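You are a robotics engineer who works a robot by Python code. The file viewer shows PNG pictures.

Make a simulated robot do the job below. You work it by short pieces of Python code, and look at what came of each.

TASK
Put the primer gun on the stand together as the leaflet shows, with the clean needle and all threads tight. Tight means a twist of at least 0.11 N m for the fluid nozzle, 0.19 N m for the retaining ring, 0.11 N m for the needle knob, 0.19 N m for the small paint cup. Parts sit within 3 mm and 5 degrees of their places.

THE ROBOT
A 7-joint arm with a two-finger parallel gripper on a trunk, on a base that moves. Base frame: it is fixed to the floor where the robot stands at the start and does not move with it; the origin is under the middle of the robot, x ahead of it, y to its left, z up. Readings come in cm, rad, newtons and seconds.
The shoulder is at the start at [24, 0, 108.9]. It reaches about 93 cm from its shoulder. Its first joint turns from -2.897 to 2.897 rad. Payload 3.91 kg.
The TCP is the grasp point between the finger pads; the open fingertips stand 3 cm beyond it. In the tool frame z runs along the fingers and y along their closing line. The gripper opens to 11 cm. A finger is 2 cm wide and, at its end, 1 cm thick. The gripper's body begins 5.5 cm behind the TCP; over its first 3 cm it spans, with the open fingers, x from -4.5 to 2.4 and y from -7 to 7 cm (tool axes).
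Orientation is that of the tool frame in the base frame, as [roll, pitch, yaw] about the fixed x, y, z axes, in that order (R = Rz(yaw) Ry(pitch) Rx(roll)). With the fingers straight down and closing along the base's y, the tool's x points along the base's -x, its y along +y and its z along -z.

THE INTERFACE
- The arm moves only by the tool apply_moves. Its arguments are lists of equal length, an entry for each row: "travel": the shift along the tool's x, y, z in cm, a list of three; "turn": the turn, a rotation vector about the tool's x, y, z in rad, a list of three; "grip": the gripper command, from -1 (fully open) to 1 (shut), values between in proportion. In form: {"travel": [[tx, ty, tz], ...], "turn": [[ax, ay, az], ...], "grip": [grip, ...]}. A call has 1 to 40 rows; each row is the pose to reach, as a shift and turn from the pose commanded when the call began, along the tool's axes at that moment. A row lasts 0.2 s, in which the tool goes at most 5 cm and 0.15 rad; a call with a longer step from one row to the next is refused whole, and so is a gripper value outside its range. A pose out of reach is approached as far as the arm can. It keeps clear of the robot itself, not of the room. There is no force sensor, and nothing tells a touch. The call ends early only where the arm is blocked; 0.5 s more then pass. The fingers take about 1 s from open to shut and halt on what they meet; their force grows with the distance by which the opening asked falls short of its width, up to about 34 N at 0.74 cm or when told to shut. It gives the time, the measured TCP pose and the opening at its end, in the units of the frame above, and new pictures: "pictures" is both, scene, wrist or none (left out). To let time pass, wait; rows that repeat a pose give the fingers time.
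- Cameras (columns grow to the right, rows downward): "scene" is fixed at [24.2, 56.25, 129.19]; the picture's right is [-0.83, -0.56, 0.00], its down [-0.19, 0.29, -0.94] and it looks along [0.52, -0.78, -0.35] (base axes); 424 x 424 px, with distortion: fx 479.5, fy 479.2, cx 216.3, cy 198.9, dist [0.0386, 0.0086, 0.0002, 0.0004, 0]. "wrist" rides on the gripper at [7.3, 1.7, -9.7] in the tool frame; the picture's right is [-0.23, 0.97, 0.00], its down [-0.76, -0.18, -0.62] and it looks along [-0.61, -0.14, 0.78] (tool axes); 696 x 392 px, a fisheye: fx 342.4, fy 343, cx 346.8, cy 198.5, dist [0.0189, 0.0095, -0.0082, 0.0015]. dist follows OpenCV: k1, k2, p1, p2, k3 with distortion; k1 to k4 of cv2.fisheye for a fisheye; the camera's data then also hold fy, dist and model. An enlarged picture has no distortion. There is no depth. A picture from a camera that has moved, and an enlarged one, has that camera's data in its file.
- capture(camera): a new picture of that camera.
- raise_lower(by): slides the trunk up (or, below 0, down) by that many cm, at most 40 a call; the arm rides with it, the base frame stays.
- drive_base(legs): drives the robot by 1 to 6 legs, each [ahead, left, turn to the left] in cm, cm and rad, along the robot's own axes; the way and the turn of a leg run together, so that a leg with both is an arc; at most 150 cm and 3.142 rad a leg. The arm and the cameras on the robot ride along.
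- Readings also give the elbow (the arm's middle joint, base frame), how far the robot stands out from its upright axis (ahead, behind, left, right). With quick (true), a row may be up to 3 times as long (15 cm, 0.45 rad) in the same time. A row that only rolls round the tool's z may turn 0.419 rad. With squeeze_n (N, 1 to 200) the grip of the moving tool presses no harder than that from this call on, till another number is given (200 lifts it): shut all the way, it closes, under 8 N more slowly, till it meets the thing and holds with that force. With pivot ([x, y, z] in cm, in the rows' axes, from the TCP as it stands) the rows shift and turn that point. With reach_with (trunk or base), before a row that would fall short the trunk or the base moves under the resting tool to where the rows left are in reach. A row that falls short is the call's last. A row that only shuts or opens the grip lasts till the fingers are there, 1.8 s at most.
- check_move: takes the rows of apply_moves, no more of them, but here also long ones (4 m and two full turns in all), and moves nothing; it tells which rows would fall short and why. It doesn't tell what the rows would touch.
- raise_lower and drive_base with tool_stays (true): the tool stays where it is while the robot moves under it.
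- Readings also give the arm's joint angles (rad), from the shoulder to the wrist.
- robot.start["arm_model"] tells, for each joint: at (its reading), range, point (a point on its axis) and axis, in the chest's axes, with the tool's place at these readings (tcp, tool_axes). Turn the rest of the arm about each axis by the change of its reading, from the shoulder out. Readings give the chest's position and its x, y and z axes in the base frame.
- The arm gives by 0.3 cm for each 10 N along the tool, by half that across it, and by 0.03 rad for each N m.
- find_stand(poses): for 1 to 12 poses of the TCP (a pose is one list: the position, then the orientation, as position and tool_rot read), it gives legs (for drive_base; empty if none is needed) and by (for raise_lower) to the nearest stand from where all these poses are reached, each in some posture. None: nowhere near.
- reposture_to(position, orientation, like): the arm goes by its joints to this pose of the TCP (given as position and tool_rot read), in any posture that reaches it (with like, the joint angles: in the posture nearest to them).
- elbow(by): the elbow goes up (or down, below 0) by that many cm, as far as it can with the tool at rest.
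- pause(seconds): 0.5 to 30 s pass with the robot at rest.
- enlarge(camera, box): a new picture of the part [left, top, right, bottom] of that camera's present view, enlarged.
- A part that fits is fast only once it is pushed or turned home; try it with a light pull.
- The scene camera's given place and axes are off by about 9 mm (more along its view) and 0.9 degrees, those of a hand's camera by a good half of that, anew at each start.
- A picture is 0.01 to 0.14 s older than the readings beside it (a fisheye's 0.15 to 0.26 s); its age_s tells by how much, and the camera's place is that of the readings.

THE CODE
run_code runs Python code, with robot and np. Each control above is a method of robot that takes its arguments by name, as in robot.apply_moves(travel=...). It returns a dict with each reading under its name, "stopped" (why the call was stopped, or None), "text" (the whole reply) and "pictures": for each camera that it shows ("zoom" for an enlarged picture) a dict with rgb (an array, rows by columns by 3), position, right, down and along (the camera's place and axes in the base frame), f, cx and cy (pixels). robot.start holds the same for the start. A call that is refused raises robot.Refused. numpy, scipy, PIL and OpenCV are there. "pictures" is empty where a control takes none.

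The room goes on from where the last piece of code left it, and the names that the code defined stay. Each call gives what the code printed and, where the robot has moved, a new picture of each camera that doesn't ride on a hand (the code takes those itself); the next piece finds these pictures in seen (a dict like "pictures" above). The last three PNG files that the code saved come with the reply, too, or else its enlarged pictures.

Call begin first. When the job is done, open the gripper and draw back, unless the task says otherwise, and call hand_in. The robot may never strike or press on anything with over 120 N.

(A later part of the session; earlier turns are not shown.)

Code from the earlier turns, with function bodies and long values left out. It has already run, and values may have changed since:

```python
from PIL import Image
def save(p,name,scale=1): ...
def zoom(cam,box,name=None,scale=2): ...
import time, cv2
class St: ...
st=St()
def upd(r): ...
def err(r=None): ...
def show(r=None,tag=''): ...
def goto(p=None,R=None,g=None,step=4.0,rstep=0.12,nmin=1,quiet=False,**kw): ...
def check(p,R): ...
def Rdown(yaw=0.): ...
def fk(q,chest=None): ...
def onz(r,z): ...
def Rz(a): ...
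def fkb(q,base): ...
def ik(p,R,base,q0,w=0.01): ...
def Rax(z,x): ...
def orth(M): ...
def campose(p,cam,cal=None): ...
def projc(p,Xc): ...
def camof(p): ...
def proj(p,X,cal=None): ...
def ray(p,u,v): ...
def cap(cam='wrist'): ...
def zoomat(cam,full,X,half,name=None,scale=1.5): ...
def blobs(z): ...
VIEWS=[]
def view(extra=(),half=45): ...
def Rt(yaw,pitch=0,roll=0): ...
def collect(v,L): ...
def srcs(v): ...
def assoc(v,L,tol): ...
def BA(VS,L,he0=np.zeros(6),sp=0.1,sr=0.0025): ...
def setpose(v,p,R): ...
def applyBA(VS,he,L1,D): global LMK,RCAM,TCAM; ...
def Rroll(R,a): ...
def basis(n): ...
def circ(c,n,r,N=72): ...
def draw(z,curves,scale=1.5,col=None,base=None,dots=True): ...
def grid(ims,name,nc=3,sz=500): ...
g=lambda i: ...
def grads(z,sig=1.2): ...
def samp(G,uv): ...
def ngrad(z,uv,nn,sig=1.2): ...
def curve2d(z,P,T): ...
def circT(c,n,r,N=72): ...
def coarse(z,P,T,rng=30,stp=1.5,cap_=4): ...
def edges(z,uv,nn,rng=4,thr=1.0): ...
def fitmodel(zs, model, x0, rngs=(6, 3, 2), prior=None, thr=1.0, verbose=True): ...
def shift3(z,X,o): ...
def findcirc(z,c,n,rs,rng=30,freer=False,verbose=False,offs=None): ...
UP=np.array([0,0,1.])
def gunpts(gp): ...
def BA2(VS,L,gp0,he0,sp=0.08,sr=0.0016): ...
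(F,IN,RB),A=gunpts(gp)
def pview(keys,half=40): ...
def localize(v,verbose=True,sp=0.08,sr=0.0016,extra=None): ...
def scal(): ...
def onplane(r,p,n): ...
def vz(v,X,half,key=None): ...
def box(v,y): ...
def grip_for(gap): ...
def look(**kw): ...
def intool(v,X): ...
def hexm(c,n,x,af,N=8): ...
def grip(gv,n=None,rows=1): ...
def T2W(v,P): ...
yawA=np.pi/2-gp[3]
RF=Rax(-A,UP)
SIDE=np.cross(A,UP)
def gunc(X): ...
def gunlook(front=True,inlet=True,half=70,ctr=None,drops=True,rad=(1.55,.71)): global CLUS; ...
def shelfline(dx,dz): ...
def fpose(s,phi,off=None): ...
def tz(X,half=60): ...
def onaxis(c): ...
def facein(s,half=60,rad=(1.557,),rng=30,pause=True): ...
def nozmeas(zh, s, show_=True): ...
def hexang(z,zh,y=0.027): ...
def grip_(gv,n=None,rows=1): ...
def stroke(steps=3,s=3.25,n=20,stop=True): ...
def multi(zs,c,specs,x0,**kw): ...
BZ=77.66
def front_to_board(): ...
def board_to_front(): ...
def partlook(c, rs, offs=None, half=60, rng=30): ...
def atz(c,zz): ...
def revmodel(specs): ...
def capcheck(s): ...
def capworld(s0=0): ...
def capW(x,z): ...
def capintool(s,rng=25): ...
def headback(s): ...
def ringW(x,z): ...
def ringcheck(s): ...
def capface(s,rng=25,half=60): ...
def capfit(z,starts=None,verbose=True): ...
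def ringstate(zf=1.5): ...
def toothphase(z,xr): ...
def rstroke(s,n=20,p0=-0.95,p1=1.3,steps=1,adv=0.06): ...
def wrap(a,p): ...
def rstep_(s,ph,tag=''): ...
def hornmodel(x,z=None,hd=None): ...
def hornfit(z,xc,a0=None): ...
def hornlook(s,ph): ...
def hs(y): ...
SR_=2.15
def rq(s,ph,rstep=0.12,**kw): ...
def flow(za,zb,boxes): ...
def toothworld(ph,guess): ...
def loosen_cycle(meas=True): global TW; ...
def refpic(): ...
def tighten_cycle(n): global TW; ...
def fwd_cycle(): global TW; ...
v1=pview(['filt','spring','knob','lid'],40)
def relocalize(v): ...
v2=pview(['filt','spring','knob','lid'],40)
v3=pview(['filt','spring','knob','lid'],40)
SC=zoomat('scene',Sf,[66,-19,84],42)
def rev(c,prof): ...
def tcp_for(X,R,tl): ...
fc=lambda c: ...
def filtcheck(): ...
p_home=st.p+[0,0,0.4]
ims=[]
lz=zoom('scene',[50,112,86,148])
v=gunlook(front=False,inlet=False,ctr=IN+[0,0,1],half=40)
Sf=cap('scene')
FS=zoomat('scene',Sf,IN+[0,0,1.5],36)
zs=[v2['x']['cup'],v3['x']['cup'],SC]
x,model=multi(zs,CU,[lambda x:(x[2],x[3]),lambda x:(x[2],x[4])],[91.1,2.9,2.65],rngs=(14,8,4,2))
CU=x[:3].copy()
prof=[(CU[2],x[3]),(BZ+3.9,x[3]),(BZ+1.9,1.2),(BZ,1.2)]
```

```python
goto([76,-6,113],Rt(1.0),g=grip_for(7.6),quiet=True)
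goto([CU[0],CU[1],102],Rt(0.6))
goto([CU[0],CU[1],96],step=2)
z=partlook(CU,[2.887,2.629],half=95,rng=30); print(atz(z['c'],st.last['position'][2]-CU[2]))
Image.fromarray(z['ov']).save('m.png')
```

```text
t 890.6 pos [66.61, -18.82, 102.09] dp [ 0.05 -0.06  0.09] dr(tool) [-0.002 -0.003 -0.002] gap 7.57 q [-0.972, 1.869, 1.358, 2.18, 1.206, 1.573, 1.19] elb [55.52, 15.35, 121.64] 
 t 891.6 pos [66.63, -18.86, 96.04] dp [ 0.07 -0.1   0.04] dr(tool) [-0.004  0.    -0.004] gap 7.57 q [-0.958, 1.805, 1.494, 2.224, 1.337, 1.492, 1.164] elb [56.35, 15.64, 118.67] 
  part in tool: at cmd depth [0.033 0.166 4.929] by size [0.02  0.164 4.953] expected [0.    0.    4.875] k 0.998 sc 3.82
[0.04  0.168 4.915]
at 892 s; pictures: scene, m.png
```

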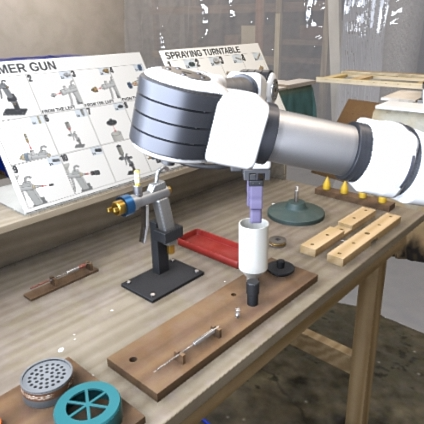

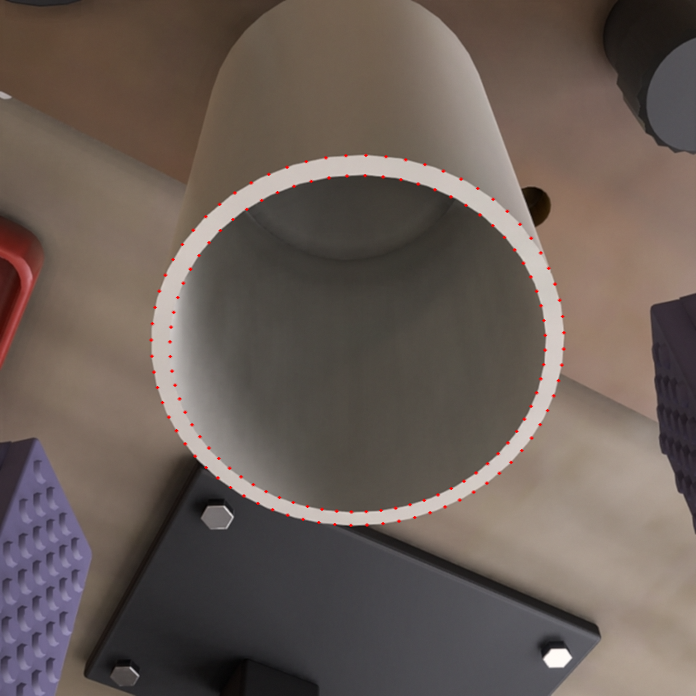

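```python
goto(np.r_[(st.p+st.R@[0.03,0.13,0])[:2],90.1],step=1.2)
z=partlook(CU,[2.887,2.629],half=130,rng=20); c=(atz(z['c'],st.last['position'][2]-CU[2])+z['c2'])/2; print(c)
if np.hypot(*c[:2])<0.3:
    if np.hypot(c[0],c[1]-.025)>0.05: goto(st.p+st.R@[c[0],c[1]-0.025,0],nmin=2,quiet=True)
    grip(1,15)
    goto(st.p+[0,0,3],step=0.4)
    goto(st.p+[0,0,5],step=1.5)
    robot.pause(seconds=0.5)
    cupm=revmodel([(0,2.887),(0,2.629),(9.56,2.887,.75)])
    z=tz([0,0,1.0],165)
    xcup=fitmodel([z],cupm,[0,0.025,-1.0,0,0],rngs=(8,5,3,2))
    Sf=cap('scene'); FS=zoomat('scene',Sf,st.p-[0,0,13],45)
    grid([draw(z,[cupm(xcup,z)[0]],1),FS['rgb']],'m.png',2,696)
```

```text
t 893.6 pos [66.31, -18.69, 90.24] dp [-0.15 -0.02  0.14] dr(tool) [-0.004  0.    -0.003] gap 7.57 q [-0.946, 1.74, 1.635, 2.253, 1.477, 1.417, 1.136] elb [56.91, 15.99, 115.8] 
  part in tool: at cmd depth [-0.034 -0.095 -1.022] by size [-0.083 -0.107 -0.968] expected [-0.03  -0.13  -1.025] k 0.994 sc 3.72
[-0.121 -0.115 -0.926]
grip t 896.1 pos [66.54, -18.87, 90.21] dp [-0.1  -0.15  0.11] dr(tool) [-0.004  0.001 -0.005] gap 5.64 q [-0.942, 1.74, 1.637, 2.246, 1.477, 1.417, 1.14] elb [56.77, 15.92, 116.05] 
 t 898.0 pos [66.5, -18.88, 93.2] dp [-0.14 -0.16  0.1 ] dr(tool) [-0.004  0.001 -0.003] gap 5.64 q [-0.953, 1.765, 1.555, 2.239, 1.408, 1.466, 1.15] elb [56.89, 15.7, 116.96] 
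 t 899.2 pos [66.6, -18.82, 98.26] dp [-0.04 -0.1   0.16] dr(tool) [-0.003 -0.001 -0.004] gap 5.64 q [-0.962, 1.82, 1.438, 2.211, 1.292, 1.529, 1.171] elb [56.15, 15.68, 119.46] 
fit [ 0.007  0.029 -0.946 -0.001 -0.006] n 155 inl 0.97 med 0.17
at 900 s; pictures: scene, m.png
```

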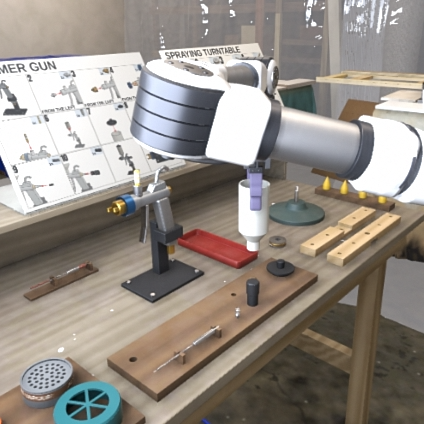

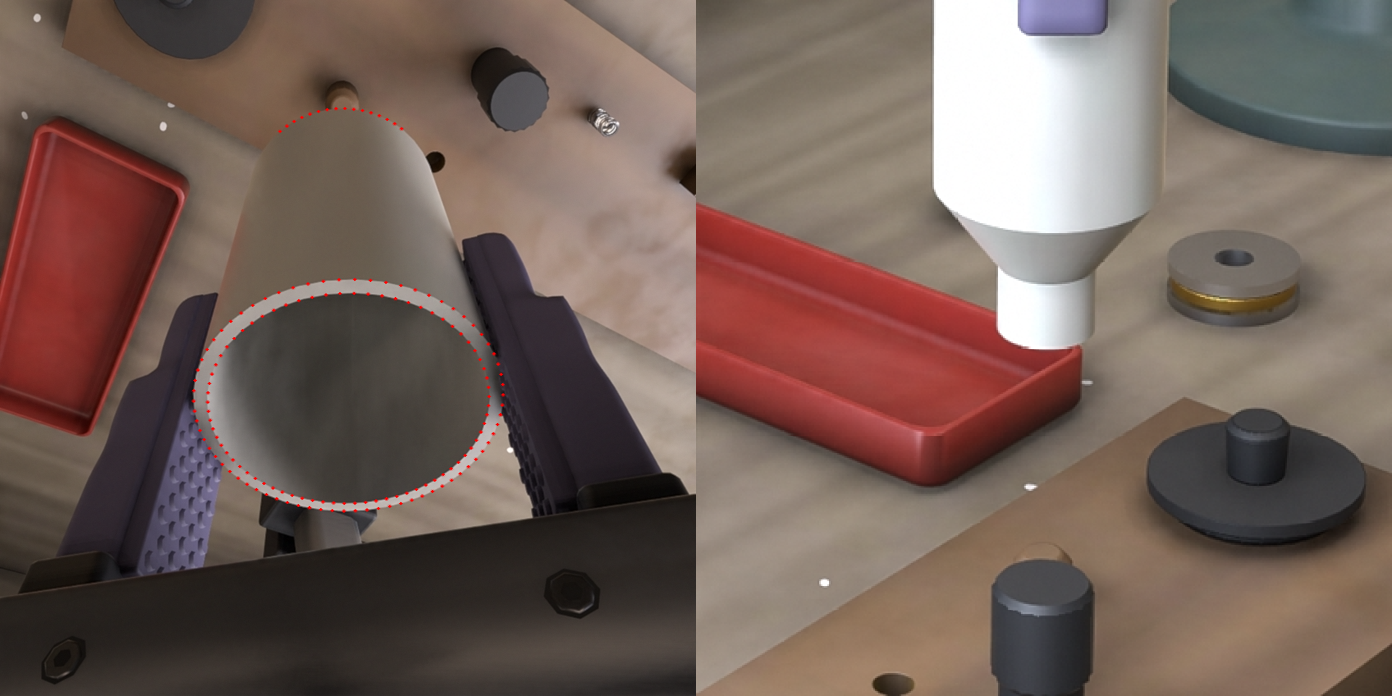

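```python
goto([68,-16,118.5],quiet=True)
goto([IN[0],IN[1],118.5],Rt(1.2),quiet=True)
goto([IN[0],IN[1],116],step=1)
def neckfit(zb):
    robot.pause(seconds=.5); Sf=cap('scene'); FS=zoomat('scene',Sf,np.r_[IN[:2],zb],36)
    C=campose(FS,'scene')[0]; dv=(C-IN)*[1,1,0]; dv/=np.linalg.norm(dv); rt=np.cross(UP,dv)
    def m(x,z=None):
        c=np.r_[IN[:2],x[1]]+x[0]*rt; P,T=circT(c,UP,x[2]); k=(P-c)@dv/x[2]>0.1
        L=np.array([c+sg*x[2]*rt+UP*t for sg in (1,-1) for t in np.linspace(.15,1.3,14)])
        return np.vstack([P[k],L]),np.vstack([T[k],np.tile(UP,(28,1))])
    x0=np.array([0,zb,1.2]); o,sc=coarse(FS,*m(x0),rng=14,stp=1,cap_=4); c=shift3(FS,np.r_[IN[:2],zb],o); 
    x0[0]=(c-IN)@rt; x0[1]=zb-o[1]/FS['f']*np.linalg.norm(C-IN)*1.05
    x=fitmodel([FS],m,x0,rngs=(5,3,2),verbose=False)
    print('neck: right %.3f bottom z %.3f r %.3f'%tuple(x),'cmd bottom %.2f'%(st.p[2]-12.5),'read-cmd',err()[0].round(2),'rt',rt.round(2))
    return x,draw(FS,[m(x)[0][::2]],2)
x,im=neckfit(103.5); ims=[im]
v=look()
goto(R=Rt(2.8),rstep=.15); x,im=neckfit(103.5); ims.append(im); v=look()
goto(R=Rt(4.3),rstep=.15); x,im=neckfit(103.5); ims.append(im); v=look()
grid(ims,'m.png',3,600)
```

```text
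t 903.9 pos [84.7, -6.49, 116.03] dp [-0.01 -0.03  0.03] dr(tool) [-0.001 -0.004  0.002] gap 5.64 q [-0.899, 2.004, 1.367, 1.363, 1.176, 1.841, 1.271] elb [56.01, 12.32, 125.66] 
neck: right -0.042 bottom z 103.582 r 1.247 cmd bottom 103.50 read-cmd [-0.01 -0.03  0.03] rt [-0.71 -0.7   0.  ]
loc n 1 0 cost 2.1 p [ 84.772  -6.527 116.063] true-cmd [ 0.064 -0.069  0.063] [ 3.3 -0.5 -1.2] sd [0.043 0.044 0.057]
 t 907.5 pos [84.64, -6.51, 116.07] dp [-0.07 -0.05  0.07] dr(tool) [-0.004 -0.003 -0.001] gap 5.64 q [-0.911, 2.073, 1.452, 1.361, 1.091, 1.777, -0.3] elb [55.04, 11.8, 127.61] 
neck: right 0.066 bottom z 103.535 r 1.248 cmd bottom 103.50 read-cmd [-0.07 -0.05  0.07] rt [-0.71 -0.7   0.  ]
loc n 13 0 cost 3.0 p [ 84.652  -6.474 116.025] true-cmd [-0.056 -0.016  0.025] [-2.3  4.8 -2.5] sd [0.033 0.035 0.015]
 t 911.3 pos [84.61, -6.51, 116.05] dp [-0.1  -0.05  0.05] dr(tool) [ 0.007  0.001 -0.001] gap 5.64 q [-0.909, 2.056, 1.431, 1.363, 1.112, 1.794, -1.808] elb [55.23, 11.96, 127.14] 
neck: right 0.127 bottom z 103.521 r 1.249 cmd bottom 103.50 read-cmd [-0.1  -0.05  0.05] rt [-0.71 -0.7   0.  ]
loc n 0 0 cost 1.6 p [ 84.678  -6.507 116.069] true-cmd [-0.03  -0.049  0.069] [2.1 5.3 0.9] sd [0.064 0.057 0.057]
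at 912 s; pictures: scene, m.png
```

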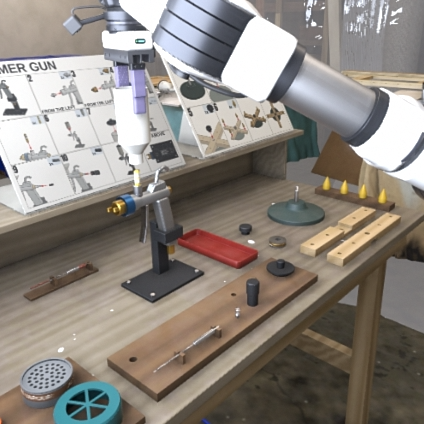

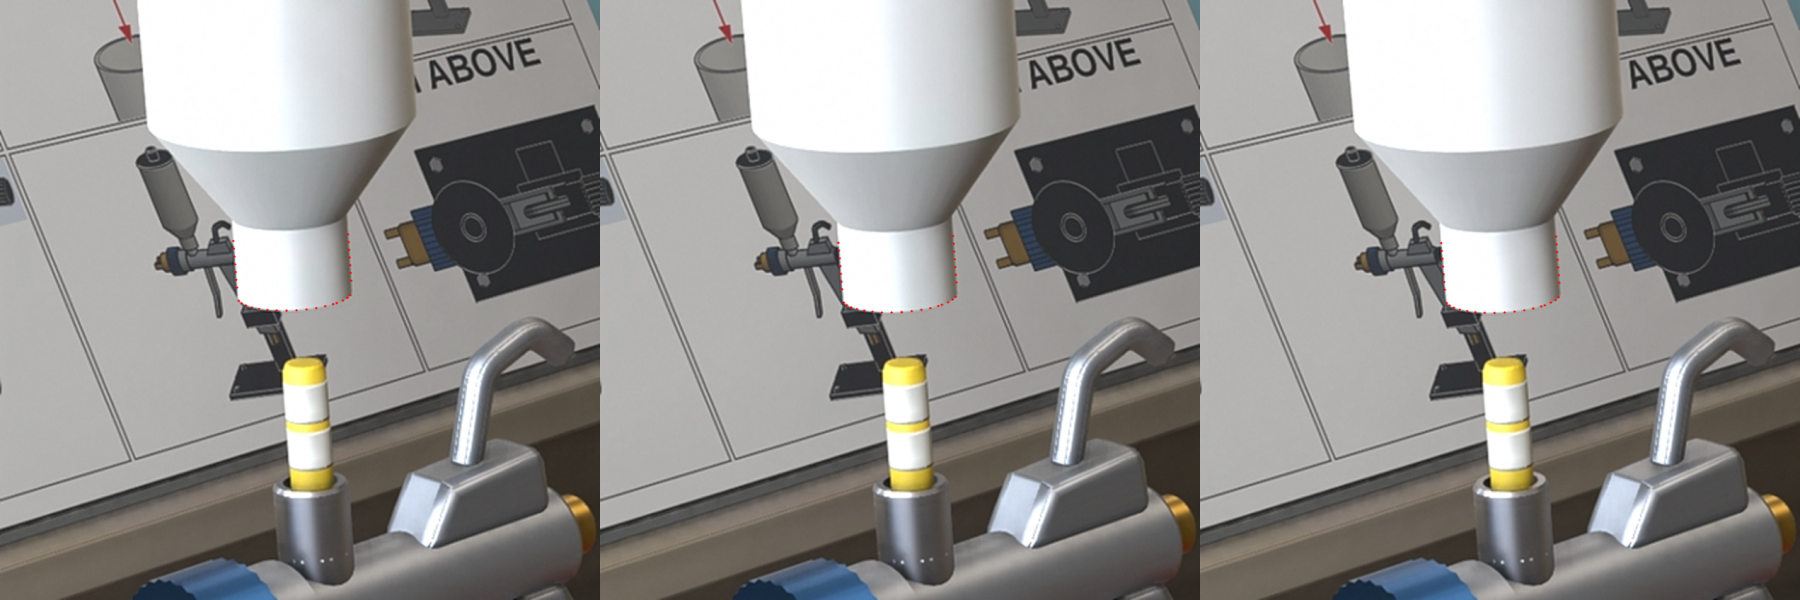

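```python
CO=np.array([IN[0]+0.11,IN[1]+0.05])
ims=[]
for zb in (102.5,100.5,99.55):
    goto(np.r_[CO,zb+12.5],step=.5,quiet=True); x,im=neckfit(zb+.05); ims.append(im)
    if abs(x[0])>0.05: CO=CO-0.8*x[0]*np.array([-.71,-.70])
    if x[1]-zb>0.35: break
grid(ims,'m.png',3,600)
```

```text
neck: right 0.003 bottom z 102.542 r 1.244 cmd bottom 102.50 read-cmd [-0.13 -0.02 -0.02] rt [-0.71 -0.7   0.  ]
neck: right -0.067 bottom z 100.497 r 1.162 cmd bottom 100.50 read-cmd [-0.09 -0.02  0.03] rt [-0.71 -0.7   0.  ]
neck: right 0.031 bottom z 99.408 r 1.162 cmd bottom 99.55 read-cmd [-0.18 -0.03 -0.1 ] rt [-0.71 -0.7   0.  ]
at 917 s; pictures: scene, m.png
```

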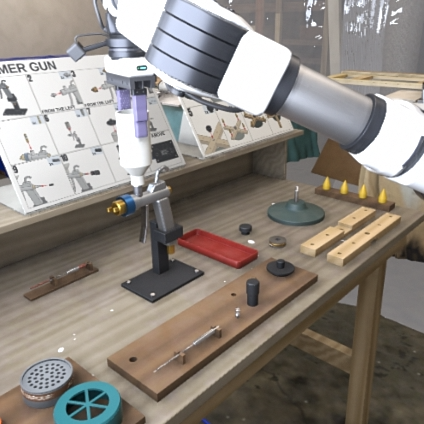

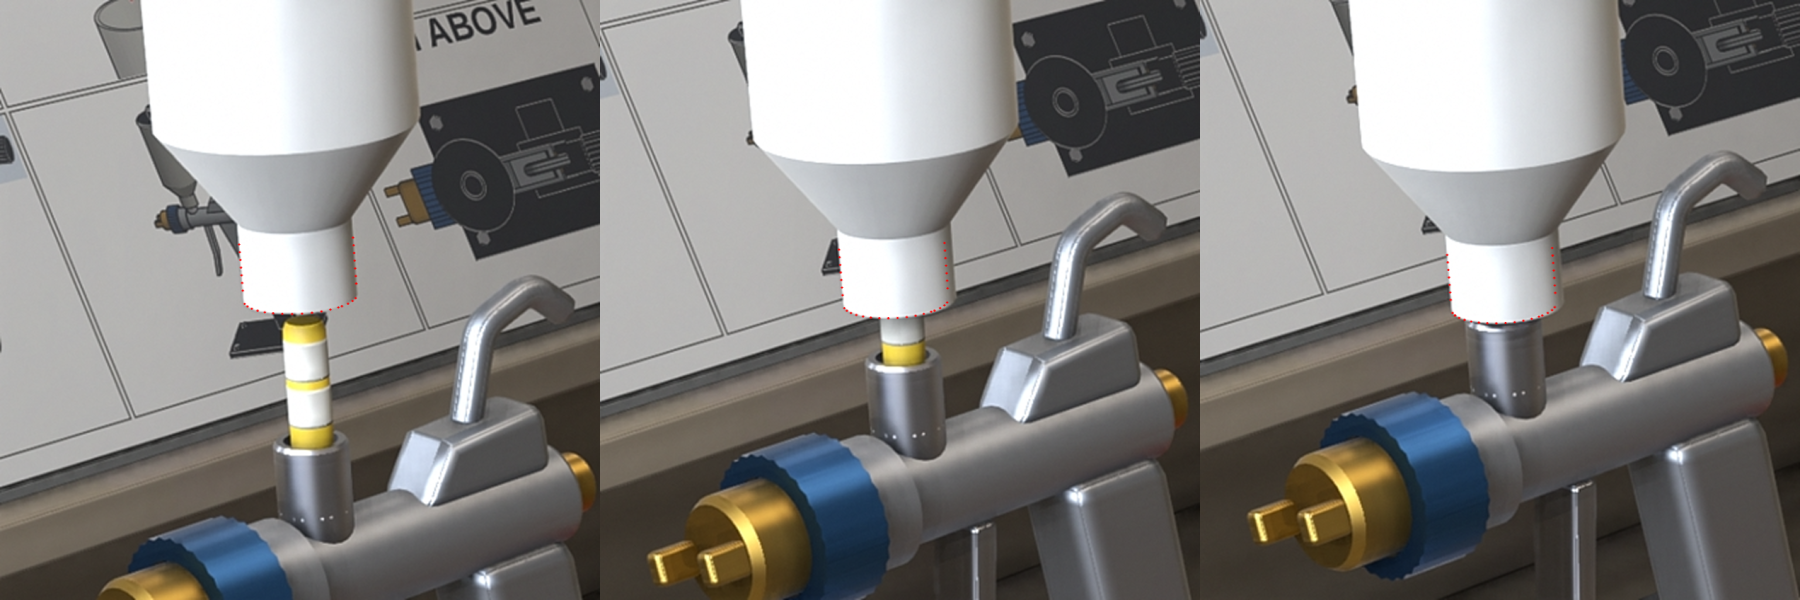

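```python
def neckfit(zb):
    robot.pause(seconds=.5); Sf=cap('scene'); FS=zoomat('scene',Sf,IN,36)
    C=campose(FS,'scene')[0]; dv=(C-IN)*[1,1,0]; dv/=np.linalg.norm(dv); rt=np.cross(UP,dv)
    def m(x,z=None):
        c=np.r_[IN[:2],x[1]]+x[0]*rt; r=1.247; P,T=circT(c,UP,r); k=(P-c)@dv/r>0.1
        L=np.array([c+sg*r*rt+UP*t for sg in (1,-1) for t in np.linspace(.15,1.3,14)])
        P2,T2=circT(c+3.95*UP,UP,2.89,48); k2=(P2-c)@dv/2.89>0.2
        return np.vstack([P[k],L]),np.vstack([T[k],np.tile(UP,(28,1))])
    best=None
    for dz in np.arange(-.4,.61,.03):
        for dx in np.arange(-.2,.21,.03):
            uv,nn=curve2d(FS,*m([dx,zb+dz])); sc=np.minimum(ngrad(FS,uv[None],nn[None]),8).mean()
            if best is None or sc>best[0]: best=(sc,[dx,zb+dz])
    x=fitmodel([FS],m,best[1],rngs=(3,2),verbose=False)
    print('neck: right %.3f bottom z %.3f'%tuple(x),'cmd bottom %.2f'%(st.p[2]-12.5),'read-cmd',err()[0].round(2),'dr %.4f'%err()[1][2],'gap',st.last['finger_gap'])
    return x,draw(FS,[m(x)[0][::2]],2)
CO=CO+0.09*np.array([.71,.70]); ims=[]
for zb in (99.45,99.1,98.8,98.5,98.25,98.0):
    goto(np.r_[CO,zb+12.5],step=.12,quiet=True); x,im=neckfit(zb+.05); ims.append(im[150:650,200:700])
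    if x[1]-zb>0.18: break
grid(ims,'m.png',3,500)
```

```text
neck: right -0.020 bottom z 99.369 cmd bottom 99.45 read-cmd [ 0.02 -0.1   0.11] dr 0.0014 gap 5.64
neck: right -0.119 bottom z 99.131 cmd bottom 99.10 read-cmd [-0.11  0.03 -0.03] dr 0.0014 gap 5.64
neck: right -0.032 bottom z 98.784 cmd bottom 98.80 read-cmd [-0.13 -0.02  0.07] dr 0.0014 gap 5.64
neck: right -0.004 bottom z 98.458 cmd bottom 98.50 read-cmd [-0.1  -0.01 -0.03] dr 0.0014 gap 5.64
neck: right -0.003 bottom z 98.456 cmd bottom 98.25 read-cmd [-0.11 -0.02  0.22] dr 0.0014 gap 5.61
at 923 s; pictures: scene, m.png
```

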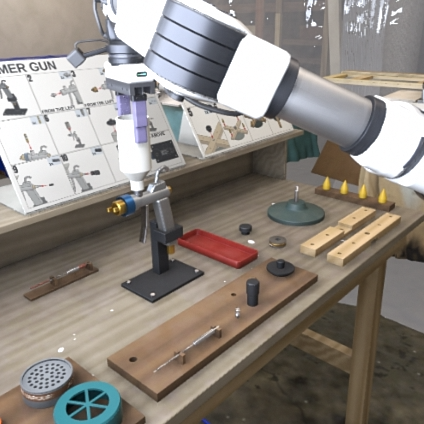

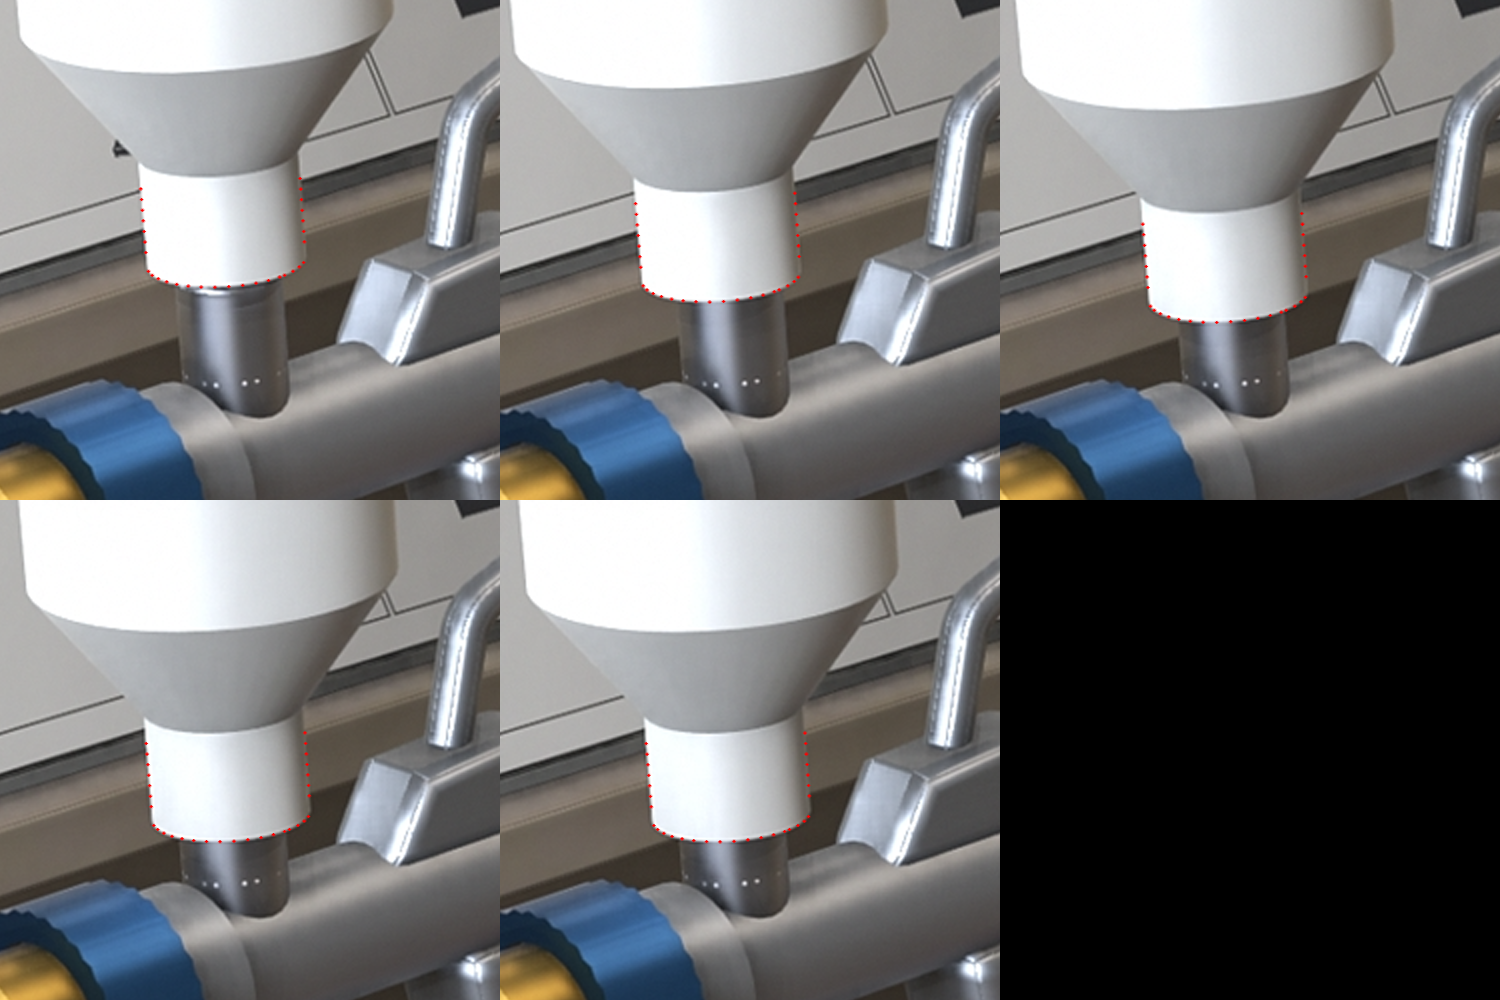

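```python
CO=IN[:2]+[0.04,0.03]; zb=98.28
for yw in (3.55,2.8,2.05,1.3,0.55,-0.2):
    zb-=0.018
    goto(np.r_[CO,zb+12.5],Rt(yw),rstep=.13,quiet=True); x,im=neckfit(zb+.15)
    if err()[1][2]<-0.01: break
show()
goto(np.r_[CO,x[1]+12.5+0.22],nmin=3,quiet=True); x2,im=neckfit(x[1])
goto(np.r_[CO,x[1]+12.5],nmin=3,quiet=True)
Image.fromarray(im).save('m.png')
```

```text
neck: right -0.004 bottom z 98.439 cmd bottom 98.26 read-cmd [-0.01  0.02  0.19] dr -0.0046 gap 5.61
neck: right -0.004 bottom z 98.420 cmd bottom 98.24 read-cmd [-0.01  0.01  0.19] dr 0.0004 gap 5.61
neck: right -0.005 bottom z 98.403 cmd bottom 98.23 read-cmd [-0.05 -0.06  0.19] dr 0.0004 gap 5.61
neck: right -0.002 bottom z 98.384 cmd bottom 98.21 read-cmd [-0.07 -0.06  0.19] dr 0.0014 gap 5.61
neck: right -0.002 bottom z 98.366 cmd bottom 98.19 read-cmd [-0.08 -0.04  0.19] dr 0.0014 gap 5.61
neck: right -0.003 bottom z 98.348 cmd bottom 98.17 read-cmd [-0.08 -0.03  0.2 ] dr -0.0014 gap 5.61
 t 934.8 pos [84.67, -6.46, 110.87] dp [-0.08 -0.03  0.2 ] dr(tool) [ 0.003  0.001 -0.001] gap 5.61 q [-0.913, 1.848, 1.316, 1.464, 1.309, 1.845, 2.606] elb [57.25, 13.98, 120.88] 
neck: right -0.003 bottom z 98.351 cmd bottom 98.57 read-cmd [-0.07 -0.03 -0.2 ] dr -0.0014 gap 5.61
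at 937 s; pictures: scene, m.png
```

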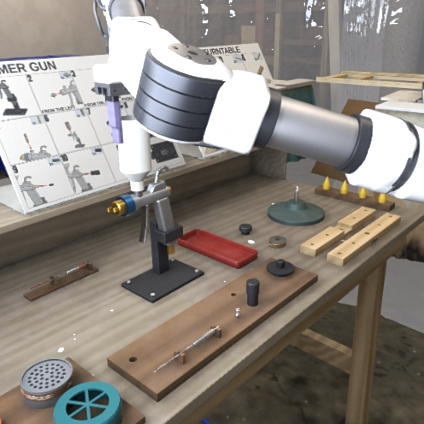

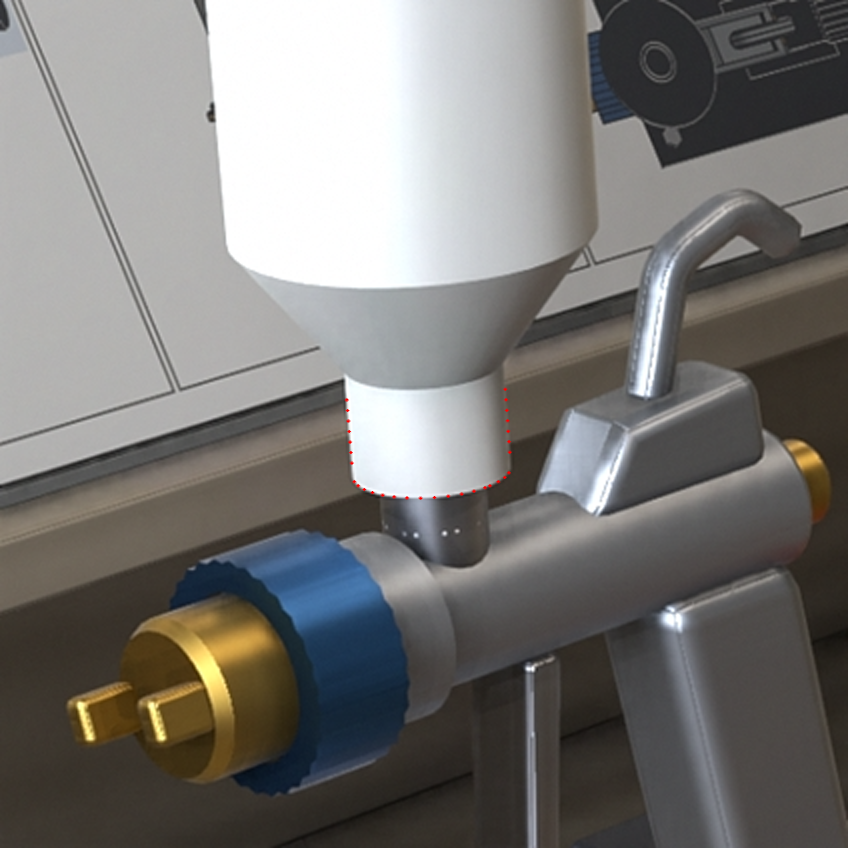

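```python
zc=x[1]; done=False; Y0=-0.2+8*np.pi/6
for k_ in range(5):
    grip_(grip_for(7.4))
    goto(np.r_[CO+[0.05,0],zc+12.5],Rt(2.0),rstep=.2 if False else .15,quiet=True); goto(R=Rt(Y0),rstep=.15,quiet=True)
    grip_(1,15); zb=zc
    for i in range(1,9):
        yw=Y0-i*np.pi/6; zb-=0.0125
        goto(np.r_[CO,zb+12.5-0.02],Rt(yw),rstep=.11,quiet=True)
        d=err()[1][2]
        if i%2==0 or d<-0.007:
            x,im=neckfit(zb); 
            if d<-0.009 or x[1]>zb+0.012: done=True; break
            zb=x[1]
    zc=x[1]
    if done: break
print(yw); show()
Image.fromarray(im).save('m.png')
```

```text
neck: right -0.006 bottom z 98.323 cmd bottom 98.30 read-cmd [-0.03 -0.04 -0.03] dr 0.0030 gap 5.62
neck: right -0.002 bottom z 98.299 cmd bottom 98.28 read-cmd [-0.1  -0.02 -0.04] dr 0.0008 gap 5.62
neck: right -0.004 bottom z 98.273 cmd bottom 98.25 read-cmd [-0.09 -0.02 -0.04] dr -0.0004 gap 5.62
neck: right -0.005 bottom z 98.248 cmd bottom 98.23 read-cmd [-0.1  -0.02 -0.04] dr 0.0006 gap 5.62
neck: right -0.003 bottom z 98.223 cmd bottom 98.20 read-cmd [-0.12 -0.01  0.02] dr -0.0010 gap 5.62
neck: right -0.004 bottom z 98.198 cmd bottom 98.18 read-cmd [-0.1   0.01  0.01] dr -0.0012 gap 5.62
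neck: right -0.004 bottom z 98.173 cmd bottom 98.15 read-cmd [-0.03 -0.05  0.19] dr 0.0016 gap 5.62
neck: right -0.002 bottom z 98.147 cmd bottom 98.13 read-cmd [-0.02 -0.08  0.18] dr 0.0006 gap 5.63
neck: right -0.004 bottom z 98.123 cmd bottom 98.10 read-cmd [ 0.01 -0.07 -0.02] dr 0.0030 gap 5.61
neck: right -0.006 bottom z 98.098 cmd bottom 98.08 read-cmd [ 0.   -0.08 -0.02] dr 0.0008 gap 5.61
neck: right -0.003 bottom z 98.073 cmd bottom 98.05 read-cmd [ 0.   -0.08 -0.02] dr 0.0036 gap 5.61
neck: right -0.004 bottom z 98.049 cmd bottom 98.03 read-cmd [-0.05 -0.12  0.09] dr -0.0024 gap 5.61
neck: right -0.005 bottom z 98.025 cmd bottom 98.00 read-cmd [-0.09 -0.    0.05] dr -0.0020 gap 5.62
neck: right -0.005 bottom z 98.012 cmd bottom 97.99 read-cmd [-0.08 -0.    0.05] dr -0.0106 gap 5.62
2.417993877991494
 t 1015.3 pos [84.67, -6.43, 110.54] dp [-0.08 -0.    0.05] dr(tool) [ 0.002 -0.002 -0.011] gap 5.62 q [-0.922, 1.887, 1.36, 1.468, 1.272, 1.805, -0.01] elb [56.02, 14.03, 121.77]
at 1016 s; pictures: scene, m.png
```

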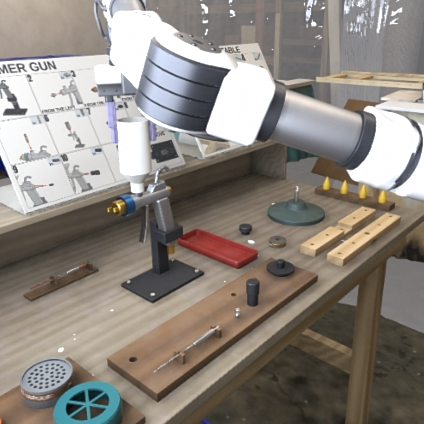

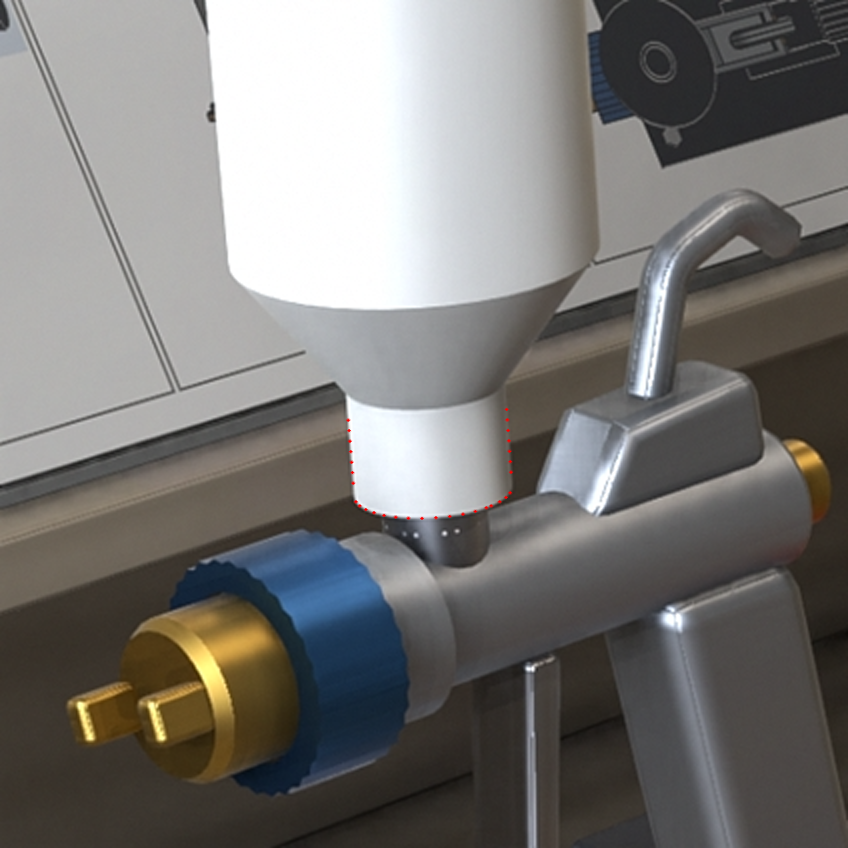

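```python
for i in range(6):
    yw-=0.04
    goto(R=Rt(yw),rstep=.04,quiet=True); print('dr %.4f gap %.2f q7 %.3f'%(err()[1][2],st.last['finger_gap'],st.last['joint angles'][6]))
    if st.last['finger_gap']>5.68 or err()[1][2]<-0.02: break
x,im=neckfit(98.0)
```

```text
dr -0.0146 gap 5.62 q7 0.024
dr -0.0096 gap 5.62 q7 0.065
dr -0.0126 gap 5.62 q7 0.105
dr -0.0146 gap 5.62 q7 0.141
dr -0.0136 gap 5.62 q7 0.182
dr -0.0246 gap 5.67 q7 0.209
neck: right -0.004 bottom z 98.008 cmd bottom 97.99 read-cmd [-0.11  0.11  0.02] dr -0.0246 gap 5.67
at 1019 s; pictures: scene, 1875_zoom.png
```

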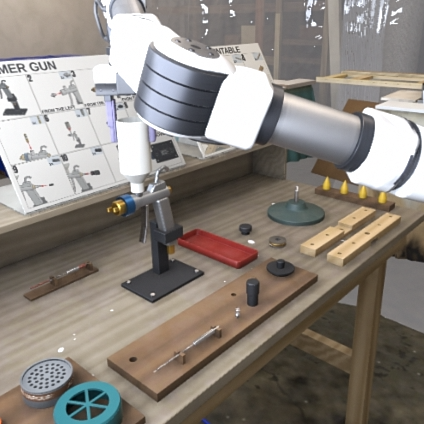

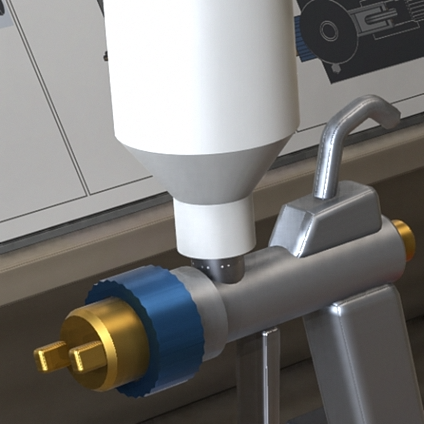

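```python
yw_t=yw
for i in range(10):
    yw+=0.05
    goto(R=Rt(yw),rstep=.05,quiet=True); print('back %.2f dr %.4f gap %.2f q7 %.3f'%(yw-yw_t,err()[1][2],st.last['finger_gap'],st.last['joint angles'][6]))
    if i>1 and st.last['finger_gap']>5.69: break
x,im=neckfit(98.0)
```

```text
back 0.05 dr 0.0054 gap 5.61 q7 0.190
back 0.10 dr 0.0144 gap 5.60 q7 0.150
back 0.15 dr 0.0154 gap 5.60 q7 0.103
back 0.20 dr 0.0114 gap 5.60 q7 0.049
back 0.25 dr 0.0114 gap 5.60 q7 -0.002
back 0.30 dr 0.0174 gap 5.60 q7 -0.049
back 0.35 dr 0.0104 gap 5.60 q7 -0.101
back 0.40 dr 0.0094 gap 5.60 q7 -0.150
back 0.45 dr 0.0044 gap 5.60 q7 -0.206
back 0.50 dr 0.0044 gap 5.60 q7 -0.251
neck: right -0.006 bottom z 98.018 cmd bottom 97.99 read-cmd [ 0.1  -0.13  0.24] dr 0.0044 gap 5.6
at 1025 s; pictures: scene, 1889_zoom.png
```

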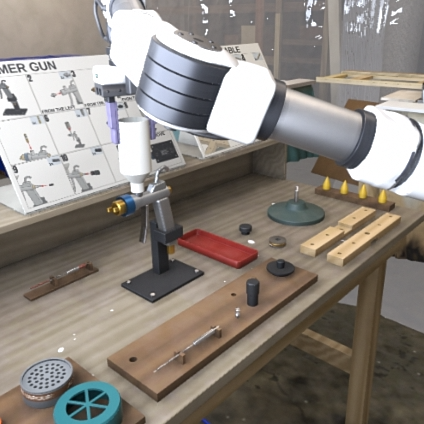

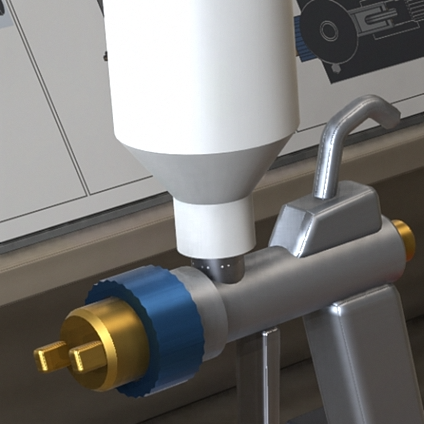

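```python
for i in range(16):
    yw-=0.04
    goto(R=Rt(yw),rstep=.04,quiet=True); print('back %.2f dr %.4f gap %.2f q7 %.3f'%(yw-yw_t,err()[1][2],st.last['finger_gap'],st.last['joint angles'][6]))
    if st.last['finger_gap']>5.655 or err()[1][2]<-0.022: break
x,im=neckfit(98.0)
grip_(grip_for(7.6))
goto(st.p+[0,0,7],step=1.5)
Sf=cap('scene'); zoomat('scene',Sf,IN+[0,0,4],60,'m.png',2);
```

```text
back 0.46 dr -0.0036 gap 5.60 q7 -0.223
back 0.42 dr -0.0066 gap 5.60 q7 -0.187
back 0.38 dr -0.0046 gap 5.60 q7 -0.147
back 0.34 dr -0.0096 gap 5.60 q7 -0.112
back 0.30 dr -0.0066 gap 5.60 q7 -0.070
back 0.26 dr -0.0096 gap 5.60 q7 -0.035
back 0.22 dr -0.0076 gap 5.60 q7 0.009
back 0.18 dr -0.0086 gap 5.60 q7 0.045
back 0.14 dr -0.0066 gap 5.60 q7 0.087
back 0.10 dr -0.0106 gap 5.60 q7 0.124
back 0.06 dr -0.0136 gap 5.60 q7 0.157
back 0.02 dr -0.0236 gap 5.63 q7 0.187
neck: right -0.005 bottom z 98.008 cmd bottom 97.99 read-cmd [ 0.05 -0.12  0.23] dr -0.0236 gap 5.63
 t 1035.1 pos [84.54, -6.44, 117.52] dp [-0.21 -0.01  0.03] dr(tool) [ 0.001 -0.001  0.001] gap 7.6 q [-0.873, 1.958, 1.279, 1.332, 1.241, 1.927, 0.262] elb [56.5, 11.92, 124.67]
at 1035 s; pictures: scene, m.png
```

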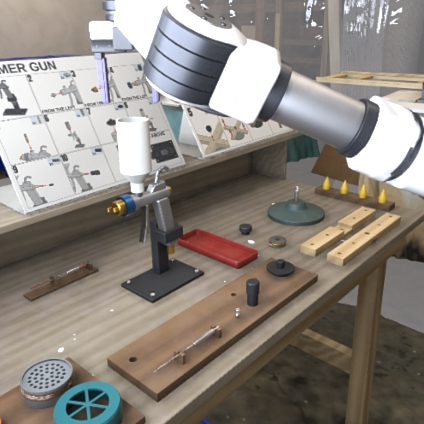

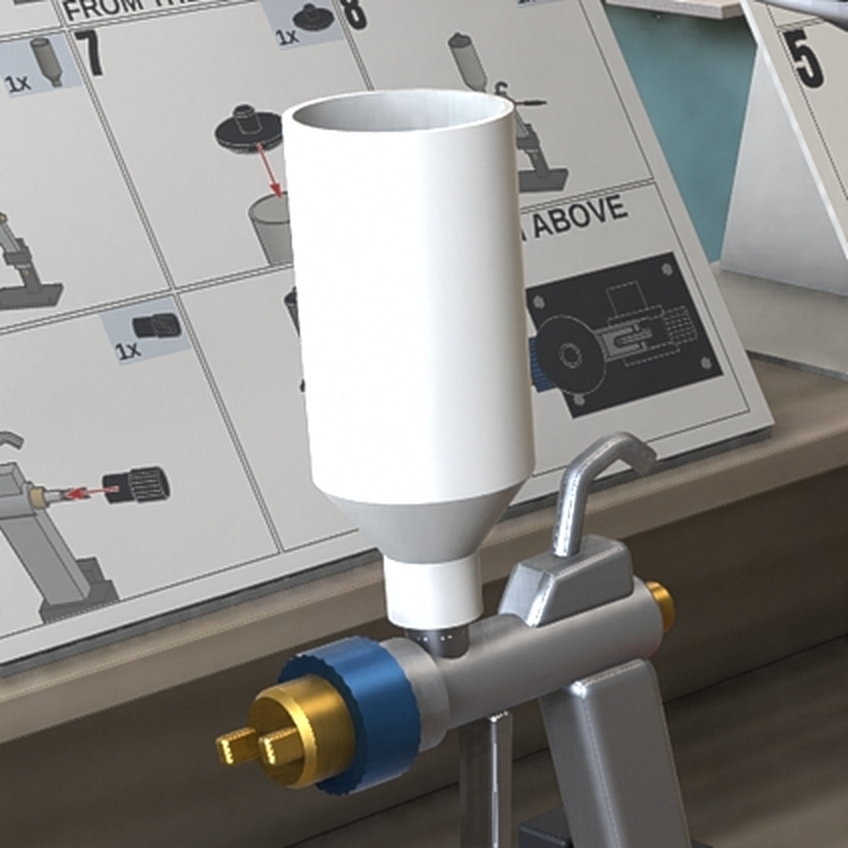

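```python
for zz_ in (zb if isinstance(zb,dict) else None, zc if isinstance(zc,dict) else None): pass
goto([80,4,118],Rt(yawA),quiet=True)
goto([84,10,106],Rt(yawA,0.8),g=grip_for(4.6),quiet=True)
goto(F+10*A+[0,0,2],RF)
if st.last['elbow'][2]>103: r=robot.elbow(by=99-st.last['elbow'][2]); upd(r); show()
OFF=0.04*SIDE-0.04*UP
goto(*fpose(5.5,0.05),step=1.5,quiet=True); za=hornlook(5.5,0.05)
OFF=OFF+st.R@[za['xc'][0]-0.04,za['xc'][1]-0.025,0]+A*(5.5-2.24-za['xc'][2]); print(OFF)
goto(*fpose(SR_,0.05),step=.6,quiet=True)
TW,z=toothworld(0.05,-0.25); print(TW,z['xr'])
save(z,'m.png')
```

```text
t 1041.1 pos [86.4, 6.58, 98.09] dp [ 0.05 -0.06  0.08] dr(tool) [-0.003  0.001 -0.001] gap 4.6 q [-1.012, 1.22, 1.155, 0.78, 0.529, 1.904, 1.546] elb [54.34, 16.6, 98.99] 
cap [-0.162 -0.053  3.066  0.009 -0.005] horn world -0.271 tooth world -0.065 gap 4.63
[ 0.151  0.176 -0.238]
-0.2612253516799439 [ 0.153  0.072  1.582 -0.     0.   ]
at 1045 s; pictures: scene, m.png
```

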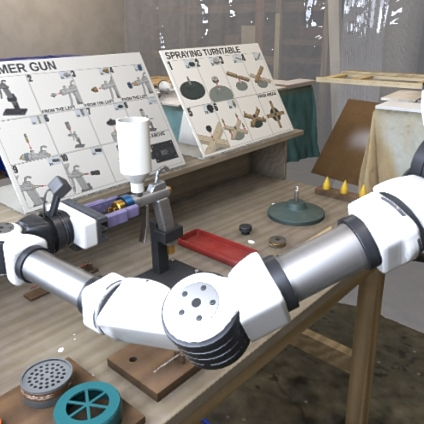

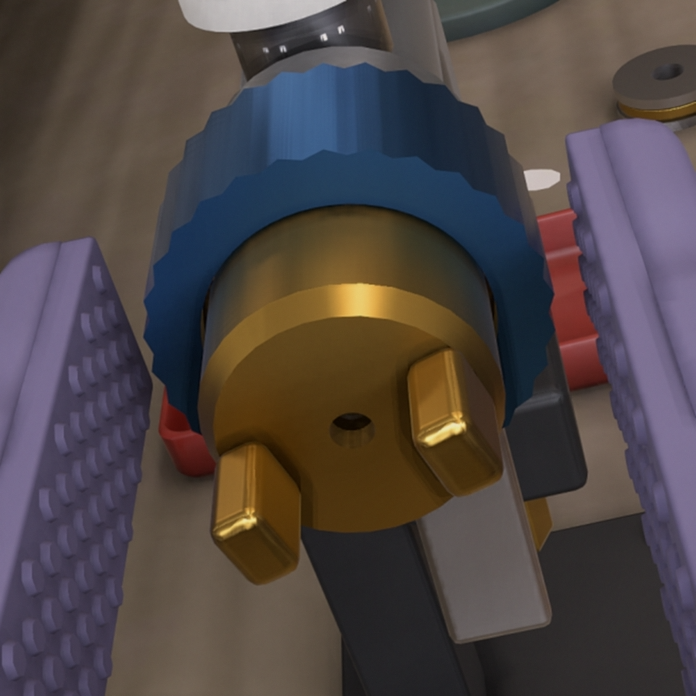

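```python
import inspect
s=cap('scene'); w=cap('wrist')
print(type(s), s.keys() if hasattr(s,'keys') else None)
save(s,'s.png'); save(w,'w.png')
z=tz([0,0,2],90); save(z,'z.png')
print(st.last['text'])
import glob,os
print(sorted(glob.glob('*.png'))[:200], os.getcwd())
```

```text
<class 'dict'> dict_keys(['position', 'right', 'down', 'along', 'f', 'cx', 'cy', 'fy', 'dist', 'model', 'age_s', 'rgb'])
time_s: 1044.5
position: [85.57, -1.06, 96.01]
tool_rot: [-1.599, -1.522, 3.04]
finger_gap: 4.63
joint angles: [-1.073, 1.115, 1.211, 1.08, 0.562, 1.688, 1.55]
elbow: [51.83, 16.77, 95.38]
joints allow a turn about the tool's z of: [1.571, -5.236]
trunk travel left (down, up): [-61.5, 6.8]
robot x, y, heading: [6.85, -5.44, -0.108]
stands out: [83.7, 34.0, 37.8, 34.0]
chest position: [20.53, -7.08, 109.9]
chest axes: [[0.9941, -0.1089, 0.0], [0.1089, 0.9941, 0.0], [0.0, 0.0, 1.0]]
['m.png', 'm2.png', 's.png', 'w.png', 'z.png', 'z1.png', 'z2.png', 'z3.png'] /workdir/runs/start0
at 1045 s; pictures: s.png, w.png, z.png
```

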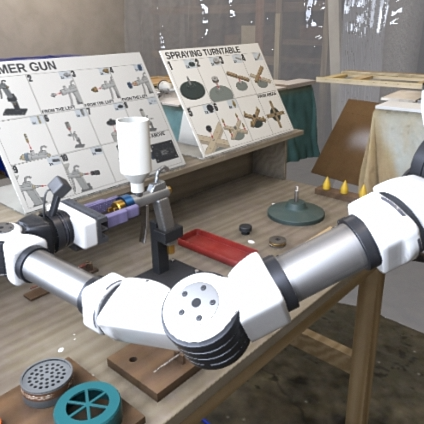

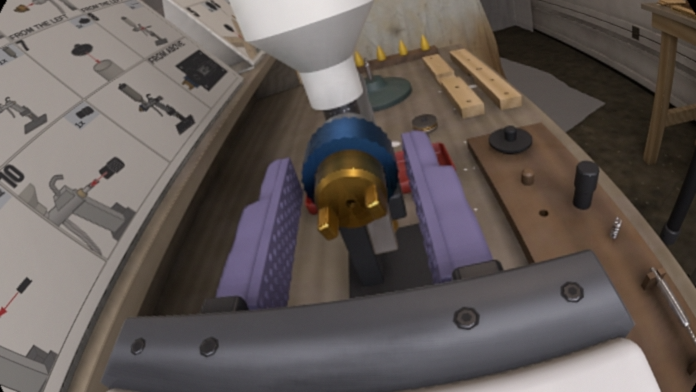

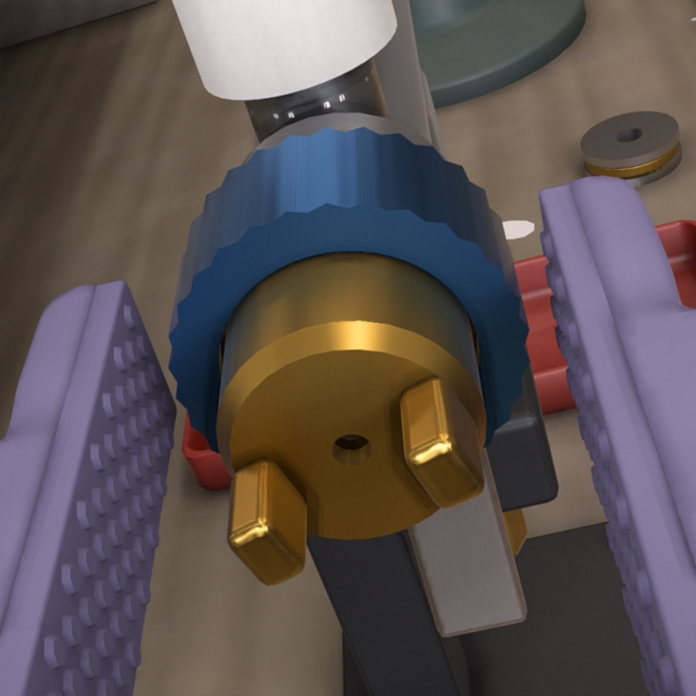

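```python
OFF=OFF+st.R@np.array([0.12,0.05,0])
goto(*fpose(SR_,0.05),quiet=True)
z=ringstate(SR_-.8); print(z['xr'].round(3))
t,z=toothworld(0.05,TW); print('TW',t); TW=t
def fast_cycle(sgn=1,a0=0.0,amp=0.4):
    global TW
    p0=0.3+TW+a0
    goto(*fpose(SR_,p0),quiet=True); grip_(1,200); g0=st.last['finger_gap']
    goto(*fpose(SR_,p0+sgn*amp),rstep=.415,quiet=True); d=err()[1][2]; g1=st.last['finger_gap']
    grip_(grip_for(4.5))
    goto(*fpose(SR_,0.05),quiet=True)
    t1,z=toothworld(0.05,TW+sgn*0.04)
    print('tooth %.3f'%t1,'dr',round(d*1000),g0,g1,z['xr'].round(3)); TW=t1; return z
z=fast_cycle()
z=fast_cycle()
save(z,'m.png')
```

```text
[ 0.068  0.008  1.474 -0.     0.   ]
TW -0.25718828044905345
tooth -0.262 dr -1 3.73 3.77 [ 0.007  0.039  1.546 -0.    -0.   ]
tooth -0.255 dr -9 3.72 3.78 [-0.027 -0.053  1.562  0.     0.   ]
at 1057 s; pictures: scene, m.png
```

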